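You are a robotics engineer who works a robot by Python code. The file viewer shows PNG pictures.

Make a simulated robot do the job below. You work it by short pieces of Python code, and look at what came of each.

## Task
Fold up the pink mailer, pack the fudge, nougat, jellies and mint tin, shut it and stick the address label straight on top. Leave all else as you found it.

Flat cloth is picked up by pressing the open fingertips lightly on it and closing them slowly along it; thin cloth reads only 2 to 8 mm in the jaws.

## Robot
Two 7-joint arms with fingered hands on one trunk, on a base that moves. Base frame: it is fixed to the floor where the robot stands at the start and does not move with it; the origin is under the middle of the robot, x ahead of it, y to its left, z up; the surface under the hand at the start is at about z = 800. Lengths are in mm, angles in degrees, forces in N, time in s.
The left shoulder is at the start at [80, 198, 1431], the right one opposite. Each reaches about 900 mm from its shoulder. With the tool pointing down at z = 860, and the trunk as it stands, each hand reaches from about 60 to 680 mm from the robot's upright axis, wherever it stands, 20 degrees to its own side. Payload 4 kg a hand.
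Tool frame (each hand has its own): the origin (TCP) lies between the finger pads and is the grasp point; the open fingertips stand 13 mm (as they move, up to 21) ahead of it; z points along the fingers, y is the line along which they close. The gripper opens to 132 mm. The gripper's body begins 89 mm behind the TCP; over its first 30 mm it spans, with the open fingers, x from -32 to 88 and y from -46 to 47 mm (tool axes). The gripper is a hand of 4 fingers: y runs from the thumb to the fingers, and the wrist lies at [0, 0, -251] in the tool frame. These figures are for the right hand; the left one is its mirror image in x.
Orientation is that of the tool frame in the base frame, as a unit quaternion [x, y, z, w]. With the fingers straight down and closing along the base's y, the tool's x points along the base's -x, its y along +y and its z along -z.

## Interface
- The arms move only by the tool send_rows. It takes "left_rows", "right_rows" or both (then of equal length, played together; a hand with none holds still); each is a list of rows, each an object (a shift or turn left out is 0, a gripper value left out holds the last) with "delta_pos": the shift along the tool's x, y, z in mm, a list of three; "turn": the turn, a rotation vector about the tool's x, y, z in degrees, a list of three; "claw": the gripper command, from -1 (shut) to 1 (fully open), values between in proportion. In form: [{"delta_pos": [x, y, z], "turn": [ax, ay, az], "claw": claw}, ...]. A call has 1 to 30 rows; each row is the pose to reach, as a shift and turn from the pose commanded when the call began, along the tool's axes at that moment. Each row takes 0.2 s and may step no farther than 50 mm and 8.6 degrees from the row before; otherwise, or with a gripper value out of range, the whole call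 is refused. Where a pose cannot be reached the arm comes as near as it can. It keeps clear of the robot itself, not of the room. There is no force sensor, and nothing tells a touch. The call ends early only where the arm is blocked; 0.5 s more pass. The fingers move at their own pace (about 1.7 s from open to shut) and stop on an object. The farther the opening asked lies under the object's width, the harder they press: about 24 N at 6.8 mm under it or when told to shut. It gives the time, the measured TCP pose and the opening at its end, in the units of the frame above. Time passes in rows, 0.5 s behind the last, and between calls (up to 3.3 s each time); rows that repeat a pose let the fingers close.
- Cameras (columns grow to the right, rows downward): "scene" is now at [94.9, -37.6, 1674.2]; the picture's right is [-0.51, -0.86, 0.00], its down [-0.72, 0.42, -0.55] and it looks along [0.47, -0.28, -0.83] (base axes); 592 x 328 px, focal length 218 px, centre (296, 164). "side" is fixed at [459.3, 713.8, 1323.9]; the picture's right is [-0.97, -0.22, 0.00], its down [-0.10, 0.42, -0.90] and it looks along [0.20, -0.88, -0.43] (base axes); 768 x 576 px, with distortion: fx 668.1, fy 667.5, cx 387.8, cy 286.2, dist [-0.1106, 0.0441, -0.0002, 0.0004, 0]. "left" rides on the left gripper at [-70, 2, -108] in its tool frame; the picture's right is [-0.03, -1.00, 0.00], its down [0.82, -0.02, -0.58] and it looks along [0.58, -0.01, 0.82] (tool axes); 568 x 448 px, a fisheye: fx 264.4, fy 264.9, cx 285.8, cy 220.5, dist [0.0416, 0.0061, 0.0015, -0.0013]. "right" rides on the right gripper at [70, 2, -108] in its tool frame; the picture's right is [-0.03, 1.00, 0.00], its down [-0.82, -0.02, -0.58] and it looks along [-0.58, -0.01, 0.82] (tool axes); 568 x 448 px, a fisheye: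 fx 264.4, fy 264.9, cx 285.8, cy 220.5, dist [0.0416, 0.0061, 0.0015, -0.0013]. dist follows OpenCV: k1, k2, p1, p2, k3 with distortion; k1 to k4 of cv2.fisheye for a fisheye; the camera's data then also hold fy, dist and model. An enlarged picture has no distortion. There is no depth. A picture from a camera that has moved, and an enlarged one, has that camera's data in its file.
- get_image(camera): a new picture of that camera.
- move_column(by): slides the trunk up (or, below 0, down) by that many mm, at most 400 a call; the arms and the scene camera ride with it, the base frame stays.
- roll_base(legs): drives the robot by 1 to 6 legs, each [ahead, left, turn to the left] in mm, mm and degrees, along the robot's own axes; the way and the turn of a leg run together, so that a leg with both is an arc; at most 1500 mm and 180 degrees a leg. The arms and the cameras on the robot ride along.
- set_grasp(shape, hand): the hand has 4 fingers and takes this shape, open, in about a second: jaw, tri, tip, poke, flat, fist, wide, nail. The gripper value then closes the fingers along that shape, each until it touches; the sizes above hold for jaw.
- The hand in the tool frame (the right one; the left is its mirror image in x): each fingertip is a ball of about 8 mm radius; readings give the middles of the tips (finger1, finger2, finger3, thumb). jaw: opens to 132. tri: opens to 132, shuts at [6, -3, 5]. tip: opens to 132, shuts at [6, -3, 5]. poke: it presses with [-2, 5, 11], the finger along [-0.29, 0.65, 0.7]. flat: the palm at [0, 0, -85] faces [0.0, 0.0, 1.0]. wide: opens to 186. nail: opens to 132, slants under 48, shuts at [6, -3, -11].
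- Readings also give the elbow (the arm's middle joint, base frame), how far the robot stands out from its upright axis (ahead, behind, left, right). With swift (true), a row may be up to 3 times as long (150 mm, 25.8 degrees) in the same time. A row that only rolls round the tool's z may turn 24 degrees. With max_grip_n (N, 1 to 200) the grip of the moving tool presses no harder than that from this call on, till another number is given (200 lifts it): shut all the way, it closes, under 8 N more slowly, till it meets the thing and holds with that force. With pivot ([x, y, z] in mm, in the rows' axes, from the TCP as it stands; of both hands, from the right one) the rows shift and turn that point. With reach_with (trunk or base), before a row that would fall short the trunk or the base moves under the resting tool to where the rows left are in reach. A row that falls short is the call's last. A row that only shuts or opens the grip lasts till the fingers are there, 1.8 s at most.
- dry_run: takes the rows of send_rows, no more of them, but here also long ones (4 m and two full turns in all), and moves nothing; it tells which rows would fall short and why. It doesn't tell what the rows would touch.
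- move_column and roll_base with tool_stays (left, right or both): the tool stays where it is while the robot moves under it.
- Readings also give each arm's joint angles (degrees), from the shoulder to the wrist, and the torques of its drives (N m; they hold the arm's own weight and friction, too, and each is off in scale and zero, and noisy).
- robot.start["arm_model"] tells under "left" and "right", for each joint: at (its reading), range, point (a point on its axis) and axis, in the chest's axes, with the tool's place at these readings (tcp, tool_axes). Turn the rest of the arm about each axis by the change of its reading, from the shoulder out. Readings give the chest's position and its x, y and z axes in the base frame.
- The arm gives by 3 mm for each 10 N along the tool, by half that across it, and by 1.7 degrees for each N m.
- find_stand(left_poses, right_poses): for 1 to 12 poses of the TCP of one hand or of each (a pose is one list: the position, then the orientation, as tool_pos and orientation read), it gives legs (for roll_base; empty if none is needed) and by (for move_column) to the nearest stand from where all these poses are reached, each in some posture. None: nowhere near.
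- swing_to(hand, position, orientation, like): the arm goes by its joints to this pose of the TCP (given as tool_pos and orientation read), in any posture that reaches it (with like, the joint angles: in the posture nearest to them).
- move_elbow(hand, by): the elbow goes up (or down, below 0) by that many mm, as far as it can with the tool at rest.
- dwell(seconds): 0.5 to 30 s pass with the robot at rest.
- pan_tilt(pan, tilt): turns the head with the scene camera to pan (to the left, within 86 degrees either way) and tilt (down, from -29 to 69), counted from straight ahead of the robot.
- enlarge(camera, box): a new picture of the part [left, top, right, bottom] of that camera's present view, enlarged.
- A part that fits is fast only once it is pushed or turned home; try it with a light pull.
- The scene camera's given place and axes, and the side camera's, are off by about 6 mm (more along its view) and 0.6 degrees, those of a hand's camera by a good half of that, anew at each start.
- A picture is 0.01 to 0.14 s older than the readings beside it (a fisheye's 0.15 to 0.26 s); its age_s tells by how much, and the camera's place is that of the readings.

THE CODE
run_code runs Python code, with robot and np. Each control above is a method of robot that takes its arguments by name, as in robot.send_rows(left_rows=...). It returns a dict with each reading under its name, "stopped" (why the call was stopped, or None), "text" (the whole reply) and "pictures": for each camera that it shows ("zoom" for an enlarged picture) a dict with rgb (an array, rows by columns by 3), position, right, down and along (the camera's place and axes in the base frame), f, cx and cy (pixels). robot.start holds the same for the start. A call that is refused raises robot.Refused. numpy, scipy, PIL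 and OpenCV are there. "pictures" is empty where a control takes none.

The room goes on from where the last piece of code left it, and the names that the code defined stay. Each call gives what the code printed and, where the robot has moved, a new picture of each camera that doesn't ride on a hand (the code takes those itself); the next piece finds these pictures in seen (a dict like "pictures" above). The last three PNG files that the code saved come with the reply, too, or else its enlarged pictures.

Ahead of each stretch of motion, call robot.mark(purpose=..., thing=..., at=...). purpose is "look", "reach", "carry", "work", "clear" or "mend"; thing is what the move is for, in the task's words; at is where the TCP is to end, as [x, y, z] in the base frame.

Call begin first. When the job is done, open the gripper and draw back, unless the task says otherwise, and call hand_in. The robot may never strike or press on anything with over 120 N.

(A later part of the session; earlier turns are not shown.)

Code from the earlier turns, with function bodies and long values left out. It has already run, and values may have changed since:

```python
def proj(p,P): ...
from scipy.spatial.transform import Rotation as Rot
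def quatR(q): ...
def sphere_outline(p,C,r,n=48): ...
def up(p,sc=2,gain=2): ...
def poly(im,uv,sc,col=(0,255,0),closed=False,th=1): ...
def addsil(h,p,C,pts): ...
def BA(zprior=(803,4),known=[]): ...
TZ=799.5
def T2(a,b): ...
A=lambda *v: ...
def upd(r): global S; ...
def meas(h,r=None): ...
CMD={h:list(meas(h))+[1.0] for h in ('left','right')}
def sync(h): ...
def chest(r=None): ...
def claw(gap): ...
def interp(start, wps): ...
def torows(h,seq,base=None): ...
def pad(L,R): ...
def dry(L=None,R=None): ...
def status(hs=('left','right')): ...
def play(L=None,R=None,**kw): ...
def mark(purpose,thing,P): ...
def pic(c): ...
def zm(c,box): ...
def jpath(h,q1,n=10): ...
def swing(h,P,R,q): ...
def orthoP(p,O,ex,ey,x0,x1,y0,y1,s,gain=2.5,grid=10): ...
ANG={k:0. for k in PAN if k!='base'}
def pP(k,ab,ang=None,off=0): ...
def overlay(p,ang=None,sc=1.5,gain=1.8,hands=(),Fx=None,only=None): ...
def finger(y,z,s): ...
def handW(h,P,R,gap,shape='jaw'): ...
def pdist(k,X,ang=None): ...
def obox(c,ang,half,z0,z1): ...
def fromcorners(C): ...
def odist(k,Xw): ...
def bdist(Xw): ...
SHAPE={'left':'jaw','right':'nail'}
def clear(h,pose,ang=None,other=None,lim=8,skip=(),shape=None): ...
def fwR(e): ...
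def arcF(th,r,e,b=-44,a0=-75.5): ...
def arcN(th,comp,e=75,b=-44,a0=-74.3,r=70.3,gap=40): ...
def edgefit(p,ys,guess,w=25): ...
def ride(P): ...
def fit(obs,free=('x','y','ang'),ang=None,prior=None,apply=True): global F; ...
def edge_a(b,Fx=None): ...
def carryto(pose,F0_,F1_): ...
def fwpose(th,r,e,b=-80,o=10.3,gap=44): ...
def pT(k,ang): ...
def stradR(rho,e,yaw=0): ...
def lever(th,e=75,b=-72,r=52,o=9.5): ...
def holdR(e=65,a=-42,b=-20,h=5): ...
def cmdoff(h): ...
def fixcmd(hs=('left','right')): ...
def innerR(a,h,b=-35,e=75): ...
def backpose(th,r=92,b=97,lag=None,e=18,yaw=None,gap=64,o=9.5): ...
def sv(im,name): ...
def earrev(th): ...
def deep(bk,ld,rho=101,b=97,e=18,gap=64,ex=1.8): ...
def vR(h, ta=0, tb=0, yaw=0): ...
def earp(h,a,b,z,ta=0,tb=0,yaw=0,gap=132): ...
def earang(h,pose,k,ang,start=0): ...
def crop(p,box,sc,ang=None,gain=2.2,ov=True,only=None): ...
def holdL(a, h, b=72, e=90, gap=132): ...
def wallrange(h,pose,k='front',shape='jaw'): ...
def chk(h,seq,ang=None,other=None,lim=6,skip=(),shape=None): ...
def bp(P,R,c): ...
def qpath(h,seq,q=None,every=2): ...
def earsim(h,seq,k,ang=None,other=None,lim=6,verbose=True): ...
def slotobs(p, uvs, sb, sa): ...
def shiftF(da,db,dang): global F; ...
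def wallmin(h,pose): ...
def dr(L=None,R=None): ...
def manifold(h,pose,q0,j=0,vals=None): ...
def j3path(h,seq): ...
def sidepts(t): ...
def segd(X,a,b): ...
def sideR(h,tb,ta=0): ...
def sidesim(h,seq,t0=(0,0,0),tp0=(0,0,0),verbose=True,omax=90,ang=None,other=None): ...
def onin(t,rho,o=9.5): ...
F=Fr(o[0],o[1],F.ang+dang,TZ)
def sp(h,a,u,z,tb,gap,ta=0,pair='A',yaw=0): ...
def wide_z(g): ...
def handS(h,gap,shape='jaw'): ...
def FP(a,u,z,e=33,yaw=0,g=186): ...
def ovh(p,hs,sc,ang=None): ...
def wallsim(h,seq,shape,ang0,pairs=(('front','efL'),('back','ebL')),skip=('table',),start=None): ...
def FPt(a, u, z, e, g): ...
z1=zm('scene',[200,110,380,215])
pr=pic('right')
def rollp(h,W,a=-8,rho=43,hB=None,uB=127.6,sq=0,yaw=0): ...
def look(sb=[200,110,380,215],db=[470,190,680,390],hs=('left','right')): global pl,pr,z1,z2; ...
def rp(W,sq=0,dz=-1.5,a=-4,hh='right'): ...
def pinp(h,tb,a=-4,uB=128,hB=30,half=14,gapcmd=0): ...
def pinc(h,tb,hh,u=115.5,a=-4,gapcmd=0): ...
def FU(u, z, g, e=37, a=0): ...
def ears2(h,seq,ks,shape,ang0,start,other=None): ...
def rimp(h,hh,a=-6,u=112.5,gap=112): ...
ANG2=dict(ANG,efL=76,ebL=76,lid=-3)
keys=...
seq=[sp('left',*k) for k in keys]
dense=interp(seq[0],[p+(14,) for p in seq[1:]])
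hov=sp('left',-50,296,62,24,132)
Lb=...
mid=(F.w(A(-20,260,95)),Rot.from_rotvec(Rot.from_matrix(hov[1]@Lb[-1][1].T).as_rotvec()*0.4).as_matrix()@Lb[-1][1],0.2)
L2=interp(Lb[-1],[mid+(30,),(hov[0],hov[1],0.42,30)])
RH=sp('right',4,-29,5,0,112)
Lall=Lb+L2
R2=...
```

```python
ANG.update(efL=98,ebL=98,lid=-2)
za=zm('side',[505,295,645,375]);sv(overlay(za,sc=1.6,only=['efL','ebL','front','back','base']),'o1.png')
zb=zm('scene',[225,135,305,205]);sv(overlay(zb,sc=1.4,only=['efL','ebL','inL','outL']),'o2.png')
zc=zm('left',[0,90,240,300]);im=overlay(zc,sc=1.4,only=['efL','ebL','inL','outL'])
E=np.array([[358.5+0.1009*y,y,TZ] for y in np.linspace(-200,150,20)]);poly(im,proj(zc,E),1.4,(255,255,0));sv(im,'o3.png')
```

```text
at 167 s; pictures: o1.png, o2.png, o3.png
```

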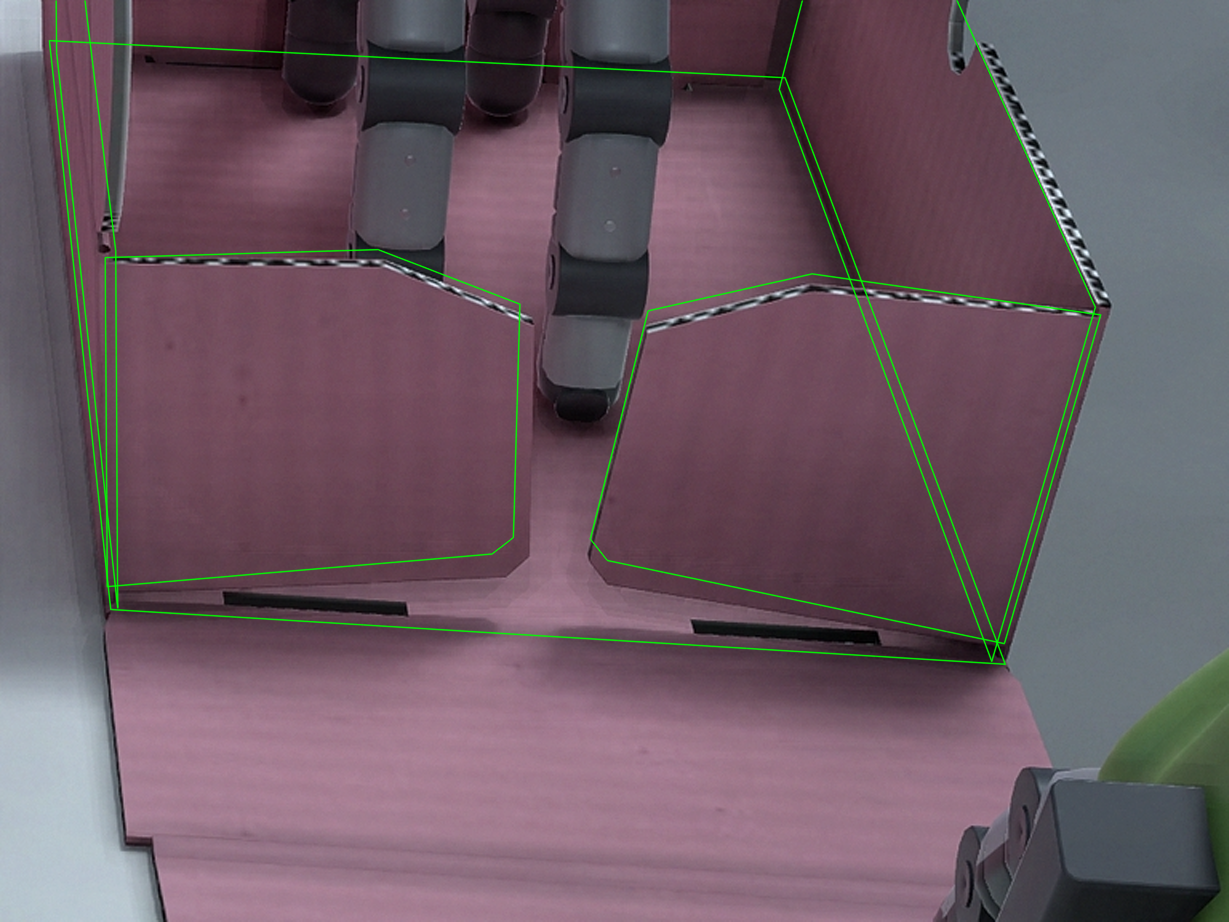

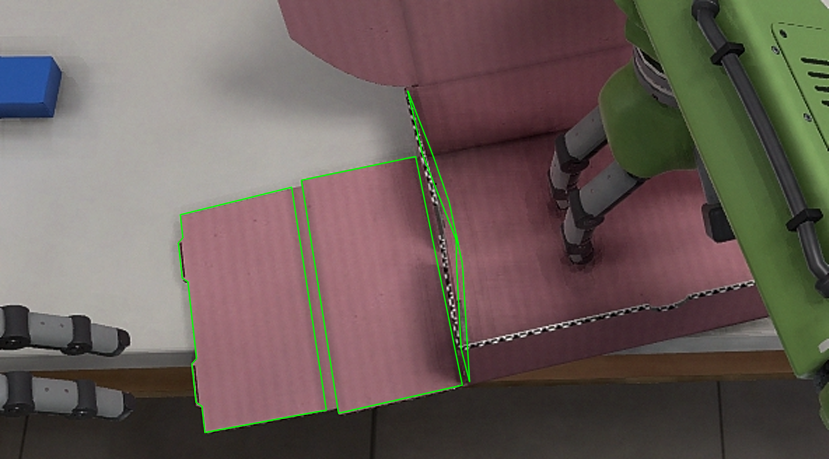

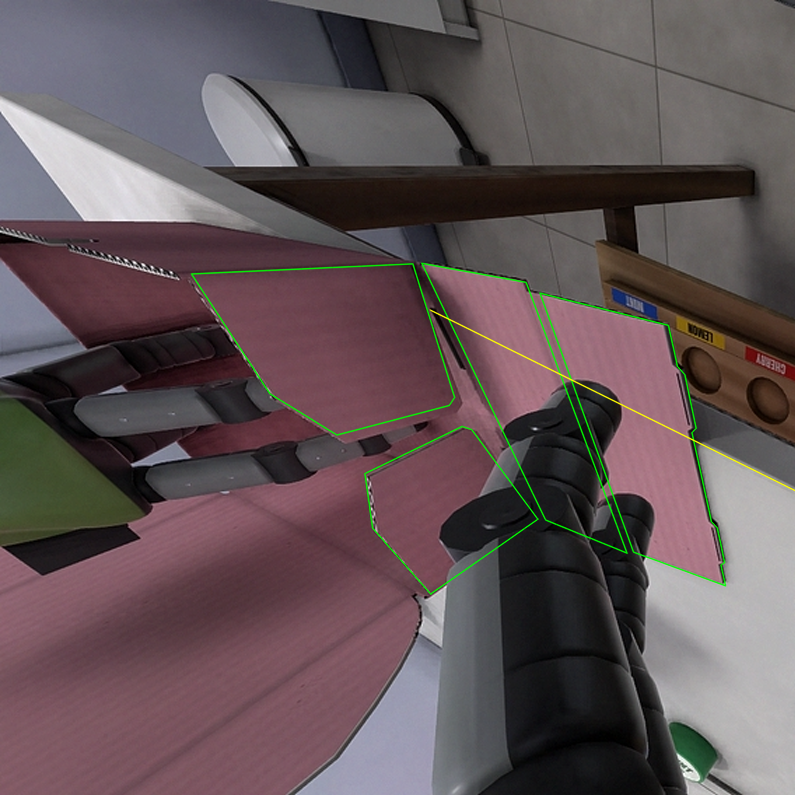

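```python
ANG.update(efL=93,ebL=93)
fixcmd()
status()
keys=[(-50,289,18,24,132),(-50,272,-12,28,132),(-50,255,1,32,120),(-48,234,42,35,92),(-41,212,70,38,70),(-20,172,104,42,62),(-7,135,114,46,60),(-5,104,115,52,54)]
seq=[sp('left',*k) for k in keys]
Lh=interp(CMD['left'],[seq[0]+(25,),seq[1]+(14,),seq[2]+(10,),seq[3]+(16,),seq[4]+(18,),seq[5]+(20,),seq[6]+(20,),seq[7]+(18,)])
res,_=sidesim('left',Lh,ang=ANG,other=CMD['right'])
print(dr(Lh))
```

```text
left true aim - my aim [0.5 0.5 0.5]
right true aim - my aim [-1.   0.3 -0.1]
left tcp [-50.3 366.7  38.5] err [-0.8  0.6  1.5] rot err [0.2 0.  0.1] gap 132.0 q [42.8, -30.3, 59.7, 66.5, 72.7, -136.1, -63.6]
    tips [[-68.4, 296.1, 63.9], [-32.3, 295.9, 63.1], [-32.4, 433.2, 3.6], [-69.5, 432.2, 2.4]] 
    tool [[-18.2, 74.9, 5.3], [17.9, 74.8, 6.1], [18.0, -74.9, 5.1], [-19.1, -74.5, 6.6]] tq [0.03, 5.61, 14.9, 5.26, 0.4, 0.07, 0.0]
right tcp [  3.9 -30.7  17.6] err [0.9 3.  7.7] rot err [ 0.1 -0.  -0.2] gap 112.0 q [-20.0, -3.4, 50.6, 45.3, 37.0, -112.8, -46.6]
    tips [[-13.7, 33.3, 12.2], [22.0, 32.7, 13.0], [22.1, -94.4, 12.9], [-14.2, -94.4, 11.7]] 
    tool [[17.8, 63.9, 5.5], [-17.9, 63.4, 4.7], [-18.4, -63.7, 4.6], [17.9, -63.8, 5.8]] tq [0.72, 9.76, 5.65, 2.03, -0.34, 0.32, 0.1]
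clock 167.3 chest [-78.9, -213.0, 1346.2]
0 [0. 0. 0.] world 0.0 [] {} table 36.6 B [-50. 428. -20.]
1 [0. 0. 0.] world 0.0 [] {} table 18.0 B [-50. 424. -42.]
2 [0. 0. 0.] world 0.0 [] {} table 11.3 B [-50. 417. -55.]
3 [0. 0. 0.] world 0.0 [] {} table 8.4 B [-50. 410. -68.]
4 [0. 0. 0.] world 0.0 [] {} table 7.2 B [-50. 403. -81.]
5 [1. 1. 1.] world 2.0 [(np.str_('+d'), 'in', 75, 0.0)] {} table 6.0 B [-50. 392. -78.]
6 [4. 2. 2.] world 8.0 [(np.str_('+d'), 'in', 74, 0.0)] {} table 4.8 B [-50. 381. -75.]
7 [7. 3. 3.] world 13.0 [(np.str_('+d'), 'in', 74, 0.0)] {} table 3.7 B [-50. 370. -71.]
8 [10.  6.  5.] world 22.0 [(np.str_('+m'), 'in', 76, 0.0)] {} table 7.2 B [-49. 358. -58.]
9 [14.  8.  7.] world 29.0 [(np.str_('+m'), 'in', 73, 0.0)] {} table 15.3 B [-49. 346. -46.]
10 [18. 10.  9.] world 36.0 [(np.str_('+m'), 'in', 71, 0.0)] {} table 18.6 B [-49. 334. -33.]
11 [21. 11. 10.] world 43.0 [(np.str_('+m'), 'in', 71, 0.0)] {} table 15.7 B [-48. 322. -20.]
12 [24. 13. 12.] world 49.0 [(np.str_('+m'), 'in', 69, -0.0), (np.str_('+m'), 'in', 76, 0.3)] {} table 10.4 B [-46. 308.  -8.]
13 [28. 15. 14.] world 56.0 [(np.str_('+m'), 'in', 68, -0.0)] {} table 6.0 B [-43. 294.   5.]
14 [31. 17. 16.] world 63.0 [(np.str_('+m'), 'in', 69, -0.0)] {} table 10.8 B [-41. 280.  17.]
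15 [39. 16. 14.] world 69.0 [(np.str_('+d'), 'in', 44, 0.2), (np.str_('+m'), 'in', 67, 0.0), (np.str_('+tip'), 'in', 37, 0.0)] {} table 20.6 B [-34. 263.  29.]
16 [48. 16. 13.] world 77.0 [(np.str_('+tip'), 'in', 36, 0.0)] {} table 32.2 B [-27. 247.  40.]
17 [55. 18. 15.] world 88.0 [(np.str_('+tip'), 'in', 39, 0.0)] {} table 43.8 B [-20. 230.  52.]
18 [62. 18. 15.] world 95.0 [(np.str_('+tip'), 'in', 37, 0.0)] {} table 46.3 B [-16. 216.  54.]
19 [68. 19. 16.] world 102.0 [(np.str_('+tip'), 'in', 37, -0.0)] {} table 48.8 B [-11. 202.  57.]
20 [73. 20. 17.] world 110.0 [(np.str_('+tip'), 'in', 38, 0.0)] {} table 51.3 B [ -7. 188.  59.]
21 [80. 22. 18.] world 120.0 [(np.str_('+tip'), 'in', 38, 0.0)] {} table 51.5 B [ -6. 167.  59.]
22 [85. 24. 21.] world 130.0 [(np.str_('+tip'), 'in', 40, 0.0)] {} table 51.8 B [ -5. 147.  60.]
every row is in reach
at 167 s; pictures: scene, side
```

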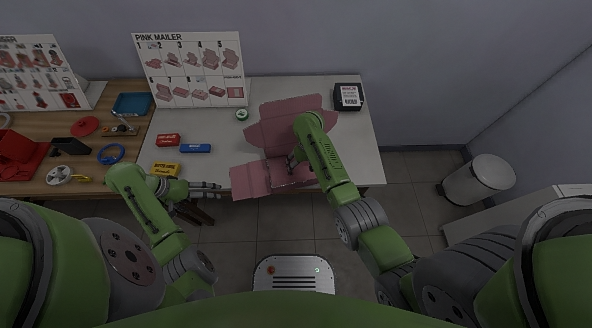

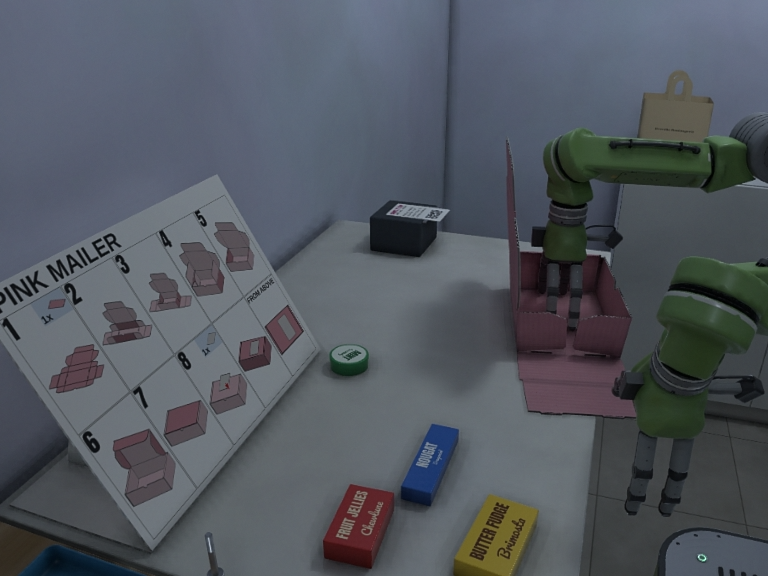

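```python
mark('work','pink mailer',Lh[-1][0])
ok=play(L=Lh)
status()
ANG.update(outL=85,rimL=24,inL=21)
look(sb=[190,90,370,215],db=[430,170,730,430])
```

```text
NOTE ["left joints allow a turn about the tool's z of: [130.0, -240.0]"]
left tcp [ -7.2 131.2  88.9] err [-2.2  1.7 -1.6] rot err [0.1 0.2 0. ] gap 55.5 q [18.2, -29.1, 59.4, 61.4, 90.9, -116.4, -52.6]
    tips [[-24.7, 106.1, 113.8], [10.7, 102.4, 117.3], [10.8, 148.7, 58.5], [-25.3, 149.6, 58.8]] 
    tool [[-17.6, 35.0, 4.4], [17.8, 40.2, 5.1], [18.1, -34.7, 5.0], [-18.0, -35.1, 4.2]] tq [-0.64, 5.62, 14.9, 5.3, 0.73, 0.3, 0.06]
right tcp [  5.7 -34.1  17.5] err [ 2.7 -0.4  7.6] rot err [ 0.2 -0.1 -0.2] gap 111.0 q [-19.7, -3.3, 50.6, 45.3, 37.1, -112.8, -46.9]
    tips [[-12.0, 29.9, 12.2], [23.7, 29.3, 13.1], [23.9, -97.8, 12.7], [-12.8, -97.8, 12.2]] 
    tool [[17.8, 63.9, 5.5], [-17.9, 63.4, 4.7], [-18.4, -63.7, 4.6], [18.3, -63.8, 5.0]] tq [-0.38, 8.03, 5.17, 1.81, 0.84, 0.37, 0.06]
clock 173.2 chest [-77.5, -214.2, 1346.4]
at 173 s; pictures: scene, side, o1.png, o2.png, o3.png
```

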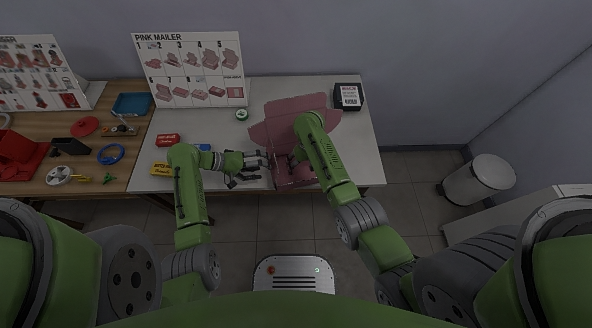

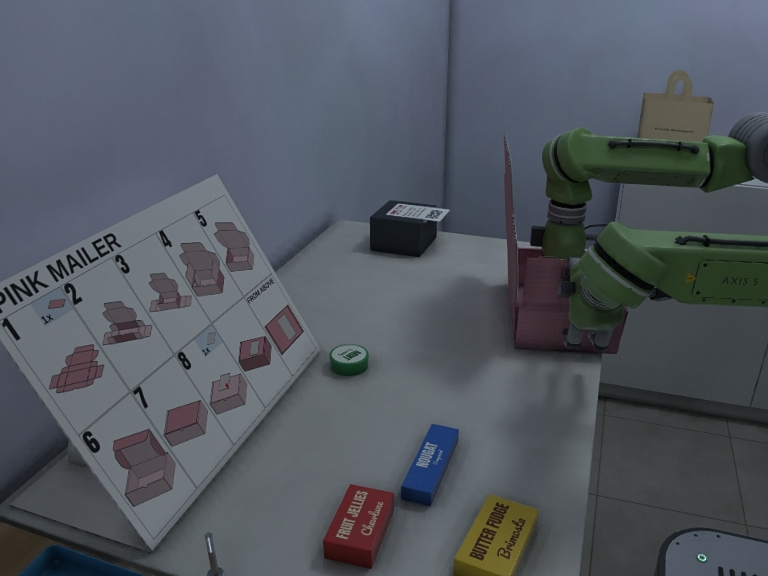

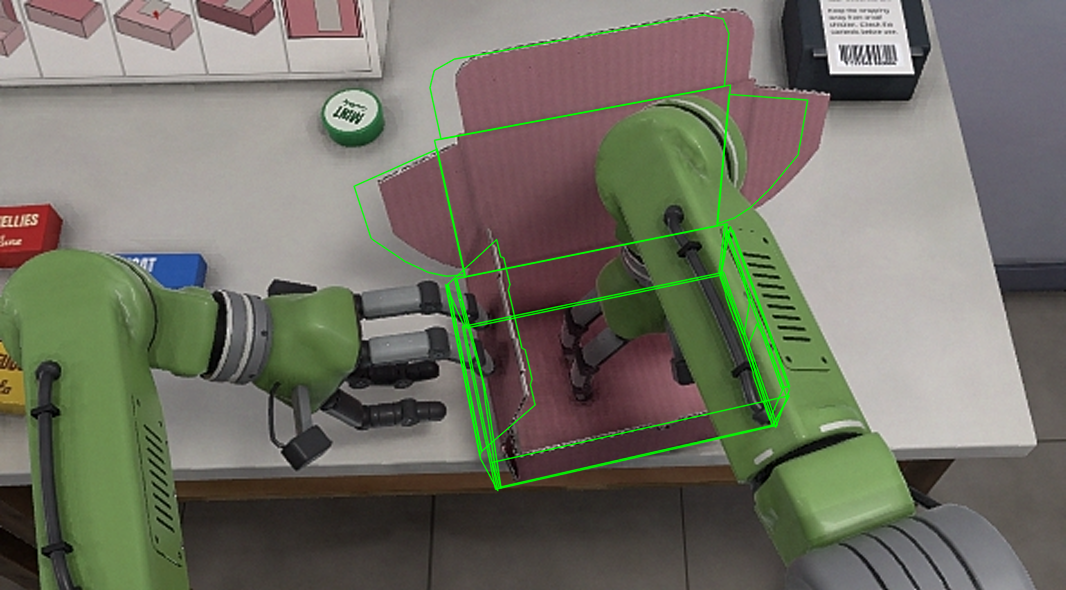

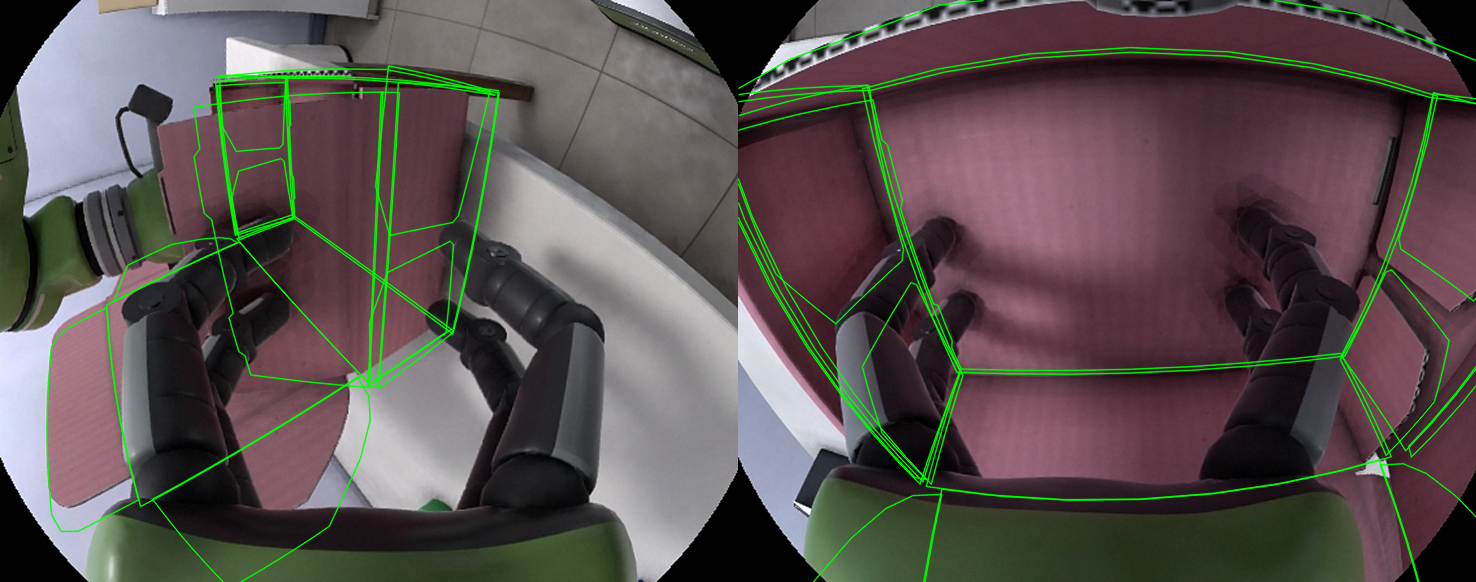

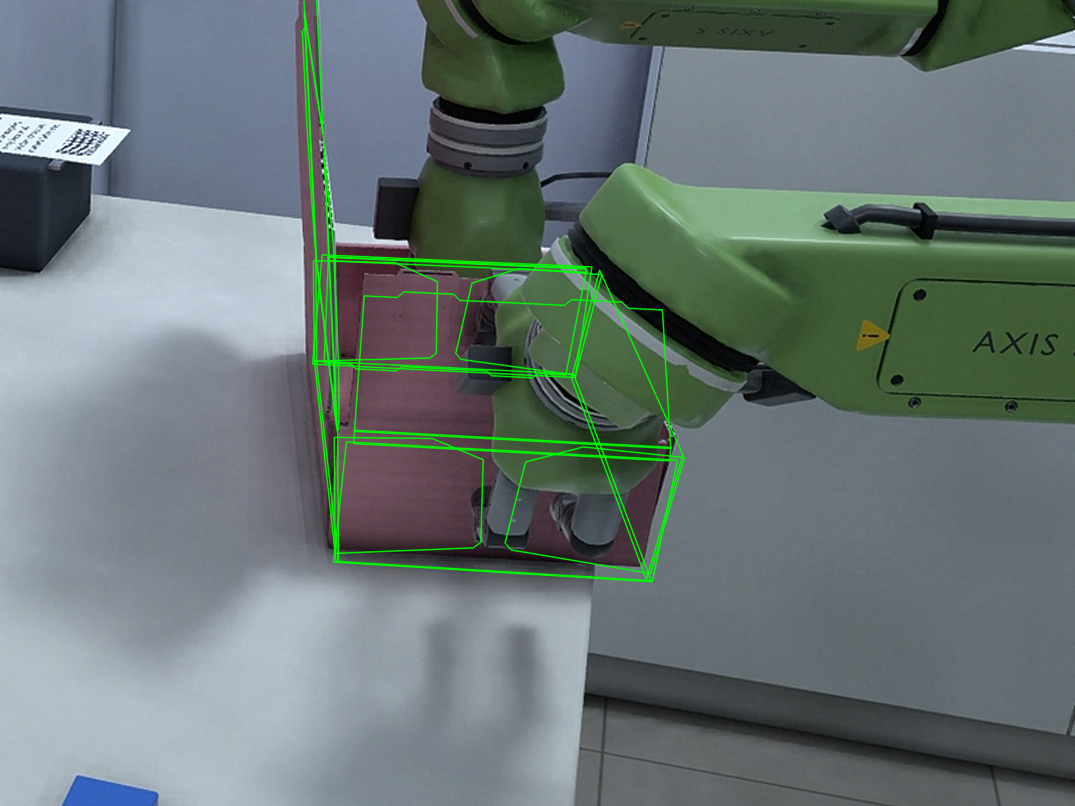

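```python
za=zm('scene',[240,130,320,200]);zb=zm('side',[495,235,635,365]);zc=zm('scene',[240,85,350,160])
sv(up(za,1.8,1.8),'o1.png');sv(up(zb,1.3,1.8),'o2.png');sv(up(pr,2.2,1.8),'o3.png')
print(za['rgb'].shape,zb['rgb'].shape)
```

```text
(328, 592, 3) (576, 768, 3)
at 173 s; pictures: o1.png, o2.png, o3.png
```

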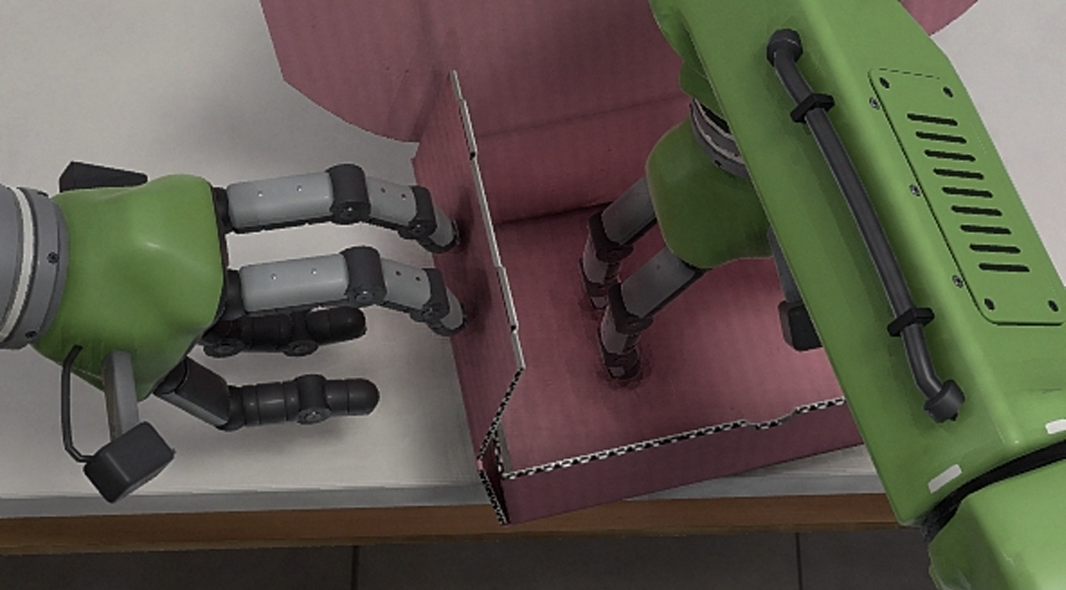

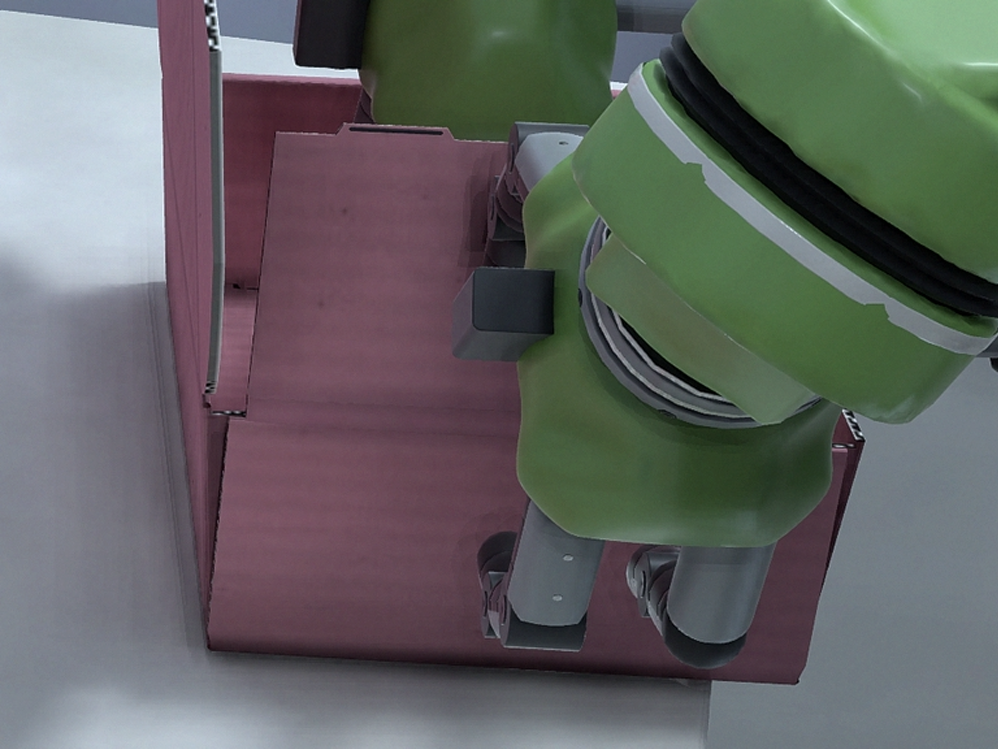

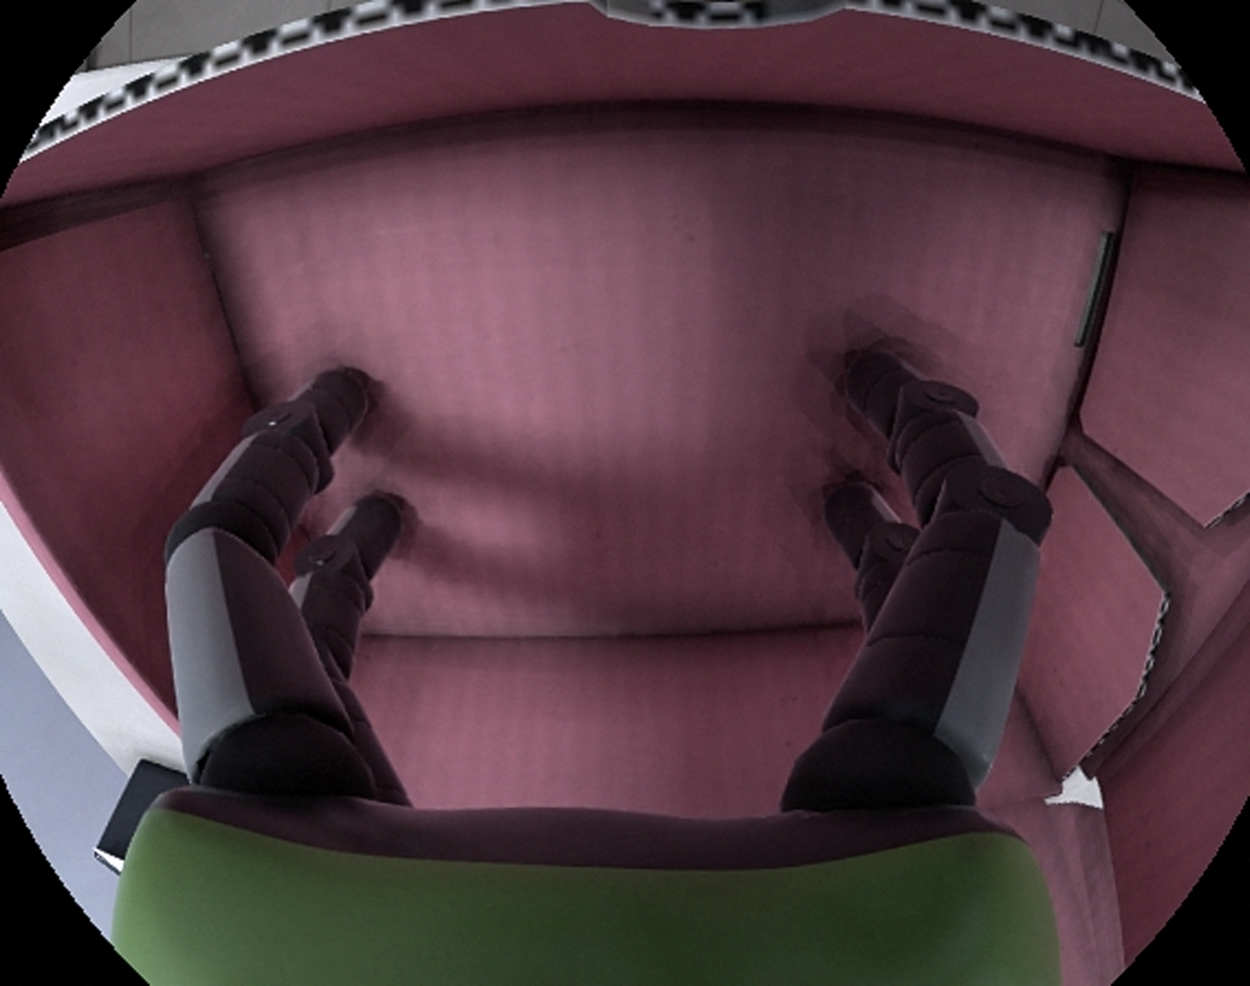

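```python
obs=[(zb,A(208,650)/1.3,'outL',(77.5,118),3),(zb,A(799,683)/1.3,'outL',(-77.5,118),3),(zb,A(229,417)/1.3,'outL',(77.5,189.5),3),(zb,A(275,132)/1.3,'inL',(71,264.5),3),
(za,A(454,72)/1.8,'inL',(71,264.5),1.5),(za,A(521,366)/1.8,'inL',(-71,264.5),1.5),(za,A(510,477)/1.8,'front',(-147,115),1.5),(za,A(481,470)/1.8,'outL',(-77.5,189.5),1.5),
(z1,A(379,183)/1.8,'flL',(269,168.5),0),(z1,A(829,95)/1.8,'flR',(269,-168.5),0)]
F0=F
Fx,a_=fit(obs,free=('x','y','ang','outL','rimL','inL','lid'))
print(F0.l(F.o),F.ang-F0.ang)
status()
look(sb=[190,90,370,215],db=[430,170,730,430])
```

```text
{'x': 406.4, 'y': -310.4, 'ang': 6.6, 'outL': 85.5, 'rimL': 20.6, 'inL': 2.3, 'lid': -0.5} resid mm [0.6 0.5 1.5 0.4 1.1 1.2 1.8 1.  0.3 0.8]
[  2.94762789 -18.54389436   0.        ] 0.4657806047834052
left tcp [ -8.9 149.8  88.9] err [-2.2  1.8 -1.6] rot err [0.1 0.2 0. ] gap 55.5 q [18.2, -29.1, 59.4, 61.4, 90.9, -116.4, -52.6]
    tips [[-26.6, 124.9, 113.8], [8.7, 120.9, 117.3], [9.2, 167.2, 58.5], [-26.9, 168.3, 58.8]] 
    tool [[-17.6, 35.0, 4.4], [17.8, 40.2, 5.1], [18.1, -34.7, 5.0], [-18.0, -35.1, 4.2]] tq [-0.64, 5.62, 14.9, 5.3, 0.73, 0.3, 0.06]
right tcp [  2.6 -15.6  17.5] err [ 2.7 -0.4  7.6] rot err [ 0.2 -0.1 -0.2] gap 111.0 q [-19.7, -3.3, 50.6, 45.3, 37.1, -112.8, -46.9]
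    tips [[-14.5, 48.5, 12.2], [21.2, 47.7, 13.1], [20.3, -79.4, 12.7], [-16.4, -79.1, 12.2]] 
    tool [[17.8, 63.9, 5.5], [-17.9, 63.4, 4.7], [-18.4, -63.7, 4.6], [18.3, -63.8, 5.0]] tq [-0.38, 8.03, 5.17, 1.81, 0.84, 0.37, 0.06]
clock 173.2 chest [-77.5, -214.2, 1346.4]
at 173 s; pictures: o1.png, o2.png, o3.png
```

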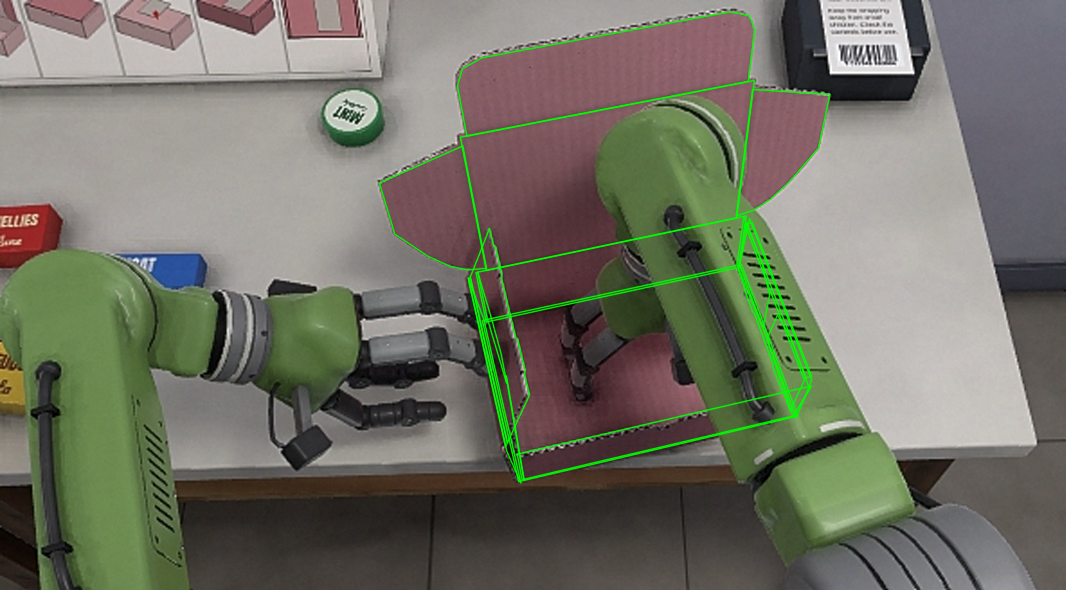

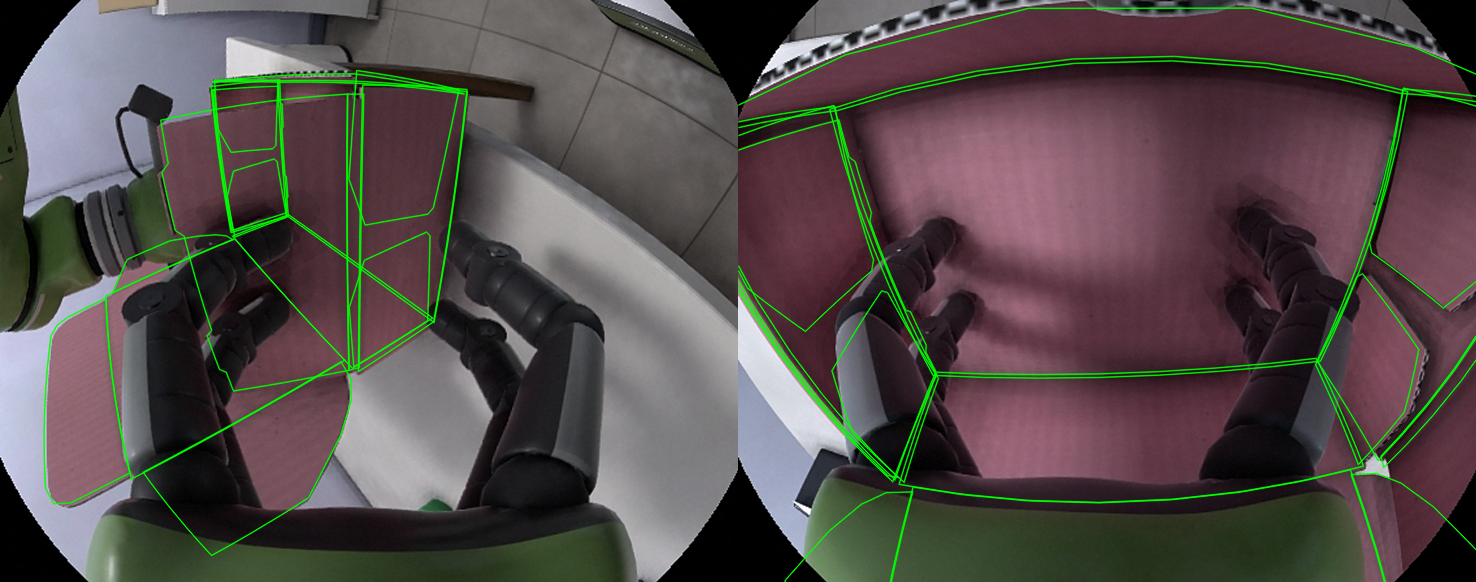

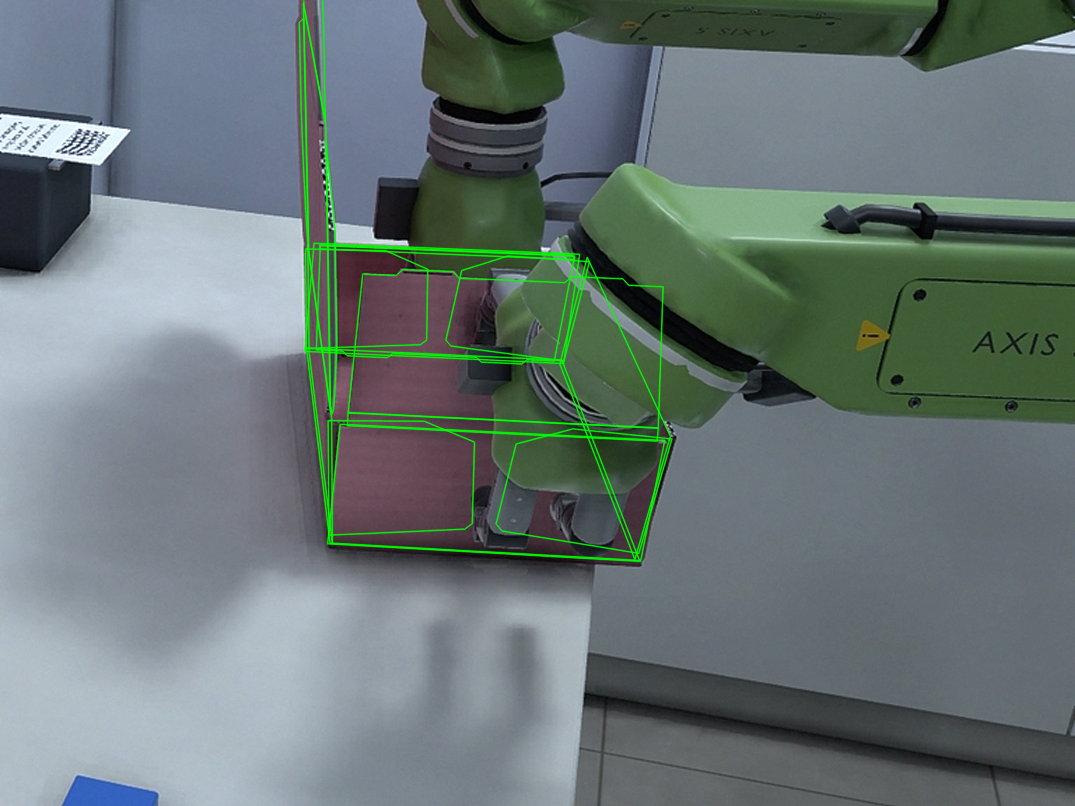

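```python
Pc,Rc,cc=CMD['right']
Bl=F.l(Pc+Rc@A(0,-64,5));print(Bl)
def walk(tb,gap,dh):
    R=Rot.from_rotvec(F.R@A(1,0,0)*np.radians(tb)).as_matrix()@Rc
    return (F.w(Bl+A(0,0,dh))-R@A(0,-(gap/2+8),5),R,claw(gap))
w=[walk(6,112,2),walk(6,97,2),walk(6,82,2),walk(5,68,2),walk(1,66,0)]
for p in w: print(F.l(p[0]).round(1),F.l(p[0]+p[1]@A(0,(p[2]+1)*33+8,5)).round(1),clear('right',p,lim=5,skip=('base','table')))
X,r_,nm=handW('right',w[-1][0]+A(0,0,7),w[-1][1],66,'jaw')
print(min((pdist('inL',X,dict(ANG,outL=90,rimL=r1,inL=r2))-r_).min() for r1,r2 in [(36,31),(42,33),(47,35),(51,39),(55,42),(62,50),(68,58),(80,5),(90,5),(90,20)]))
Rw=interp(CMD['right'],[p+(20,1) for p in w])
mark('mend','pink mailer',Rw[-1][0])
ok=play(R=Rw)
status()
look(sb=[190,90,370,215],db=[430,170,730,430])
```

```text
[ -0.60712508 -79.11991265   4.9       ]
[ -0.1 -16.   18.6] [ 0.4 48.2 20.3] {}
[ -0.1 -23.5  17.8] [ 0.3 33.3 18.7] {}
[ -0.2 -30.9  17. ] [ 0.2 18.3 17.1] {'inR': (3.9, '-m')}
[ -0.3 -37.7  15.5] [ 0.1  4.6 14.2] {'efR': (3.6, '-m'), 'ebR': (3.3, '-m'), 'inR': (-0.2, '-m')}
[ -0.3 -38.2  10.6] [0.1 2.9 6.3] {'inR': (2.8, '-m')}
13.518075181450442
NOTE ["right joints allow a turn about the tool's z of: [230.0, -120.0]"]
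left tcp [ -9.4 149.7  88.8] err [-2.6  1.6 -1.7] rot err [0.1 0.2 0. ] gap 53.9 q [18.2, -29.1, 59.4, 61.3, 90.9, -116.4, -52.6]
    tips [[-27.1, 124.8, 113.7], [8.4, 124.2, 112.3], [8.8, 167.0, 58.4], [-27.3, 168.2, 58.7]] 
    tool [[-17.6, 35.0, 4.4], [17.9, 34.2, 5.4], [18.1, -34.7, 5.0], [-18.0, -35.1, 4.2]] tq [-0.29, 5.44, 15.19, 5.48, 0.74, 0.34, 0.05]
right tcp [  2.7 -40.6  16.6] err [ 3.  -2.4  6. ] rot err [-0.7 -0.1 -0.2] gap 52.9 q [-16.5, -3.8, 50.7, 45.8, 37.3, -113.1, -50.0]
    tips [[-14.8, -18.7, 14.7], [20.8, -17.7, 14.8], [20.3, -65.8, 14.6], [-16.9, -80.3, 11.0]] 
    tool [[17.8, 21.7, 2.0], [-17.8, 23.1, 2.0], [-17.9, -25.0, 1.9], [19.2, -39.9, 5.3]] tq [-1.38, 8.46, 5.57, 2.25, 2.47, 1.01, 0.15]
clock 174.8 chest [-77.8, -214.4, 1346.4]
at 175 s; pictures: scene, side, o1.png, o2.png, o3.png
```

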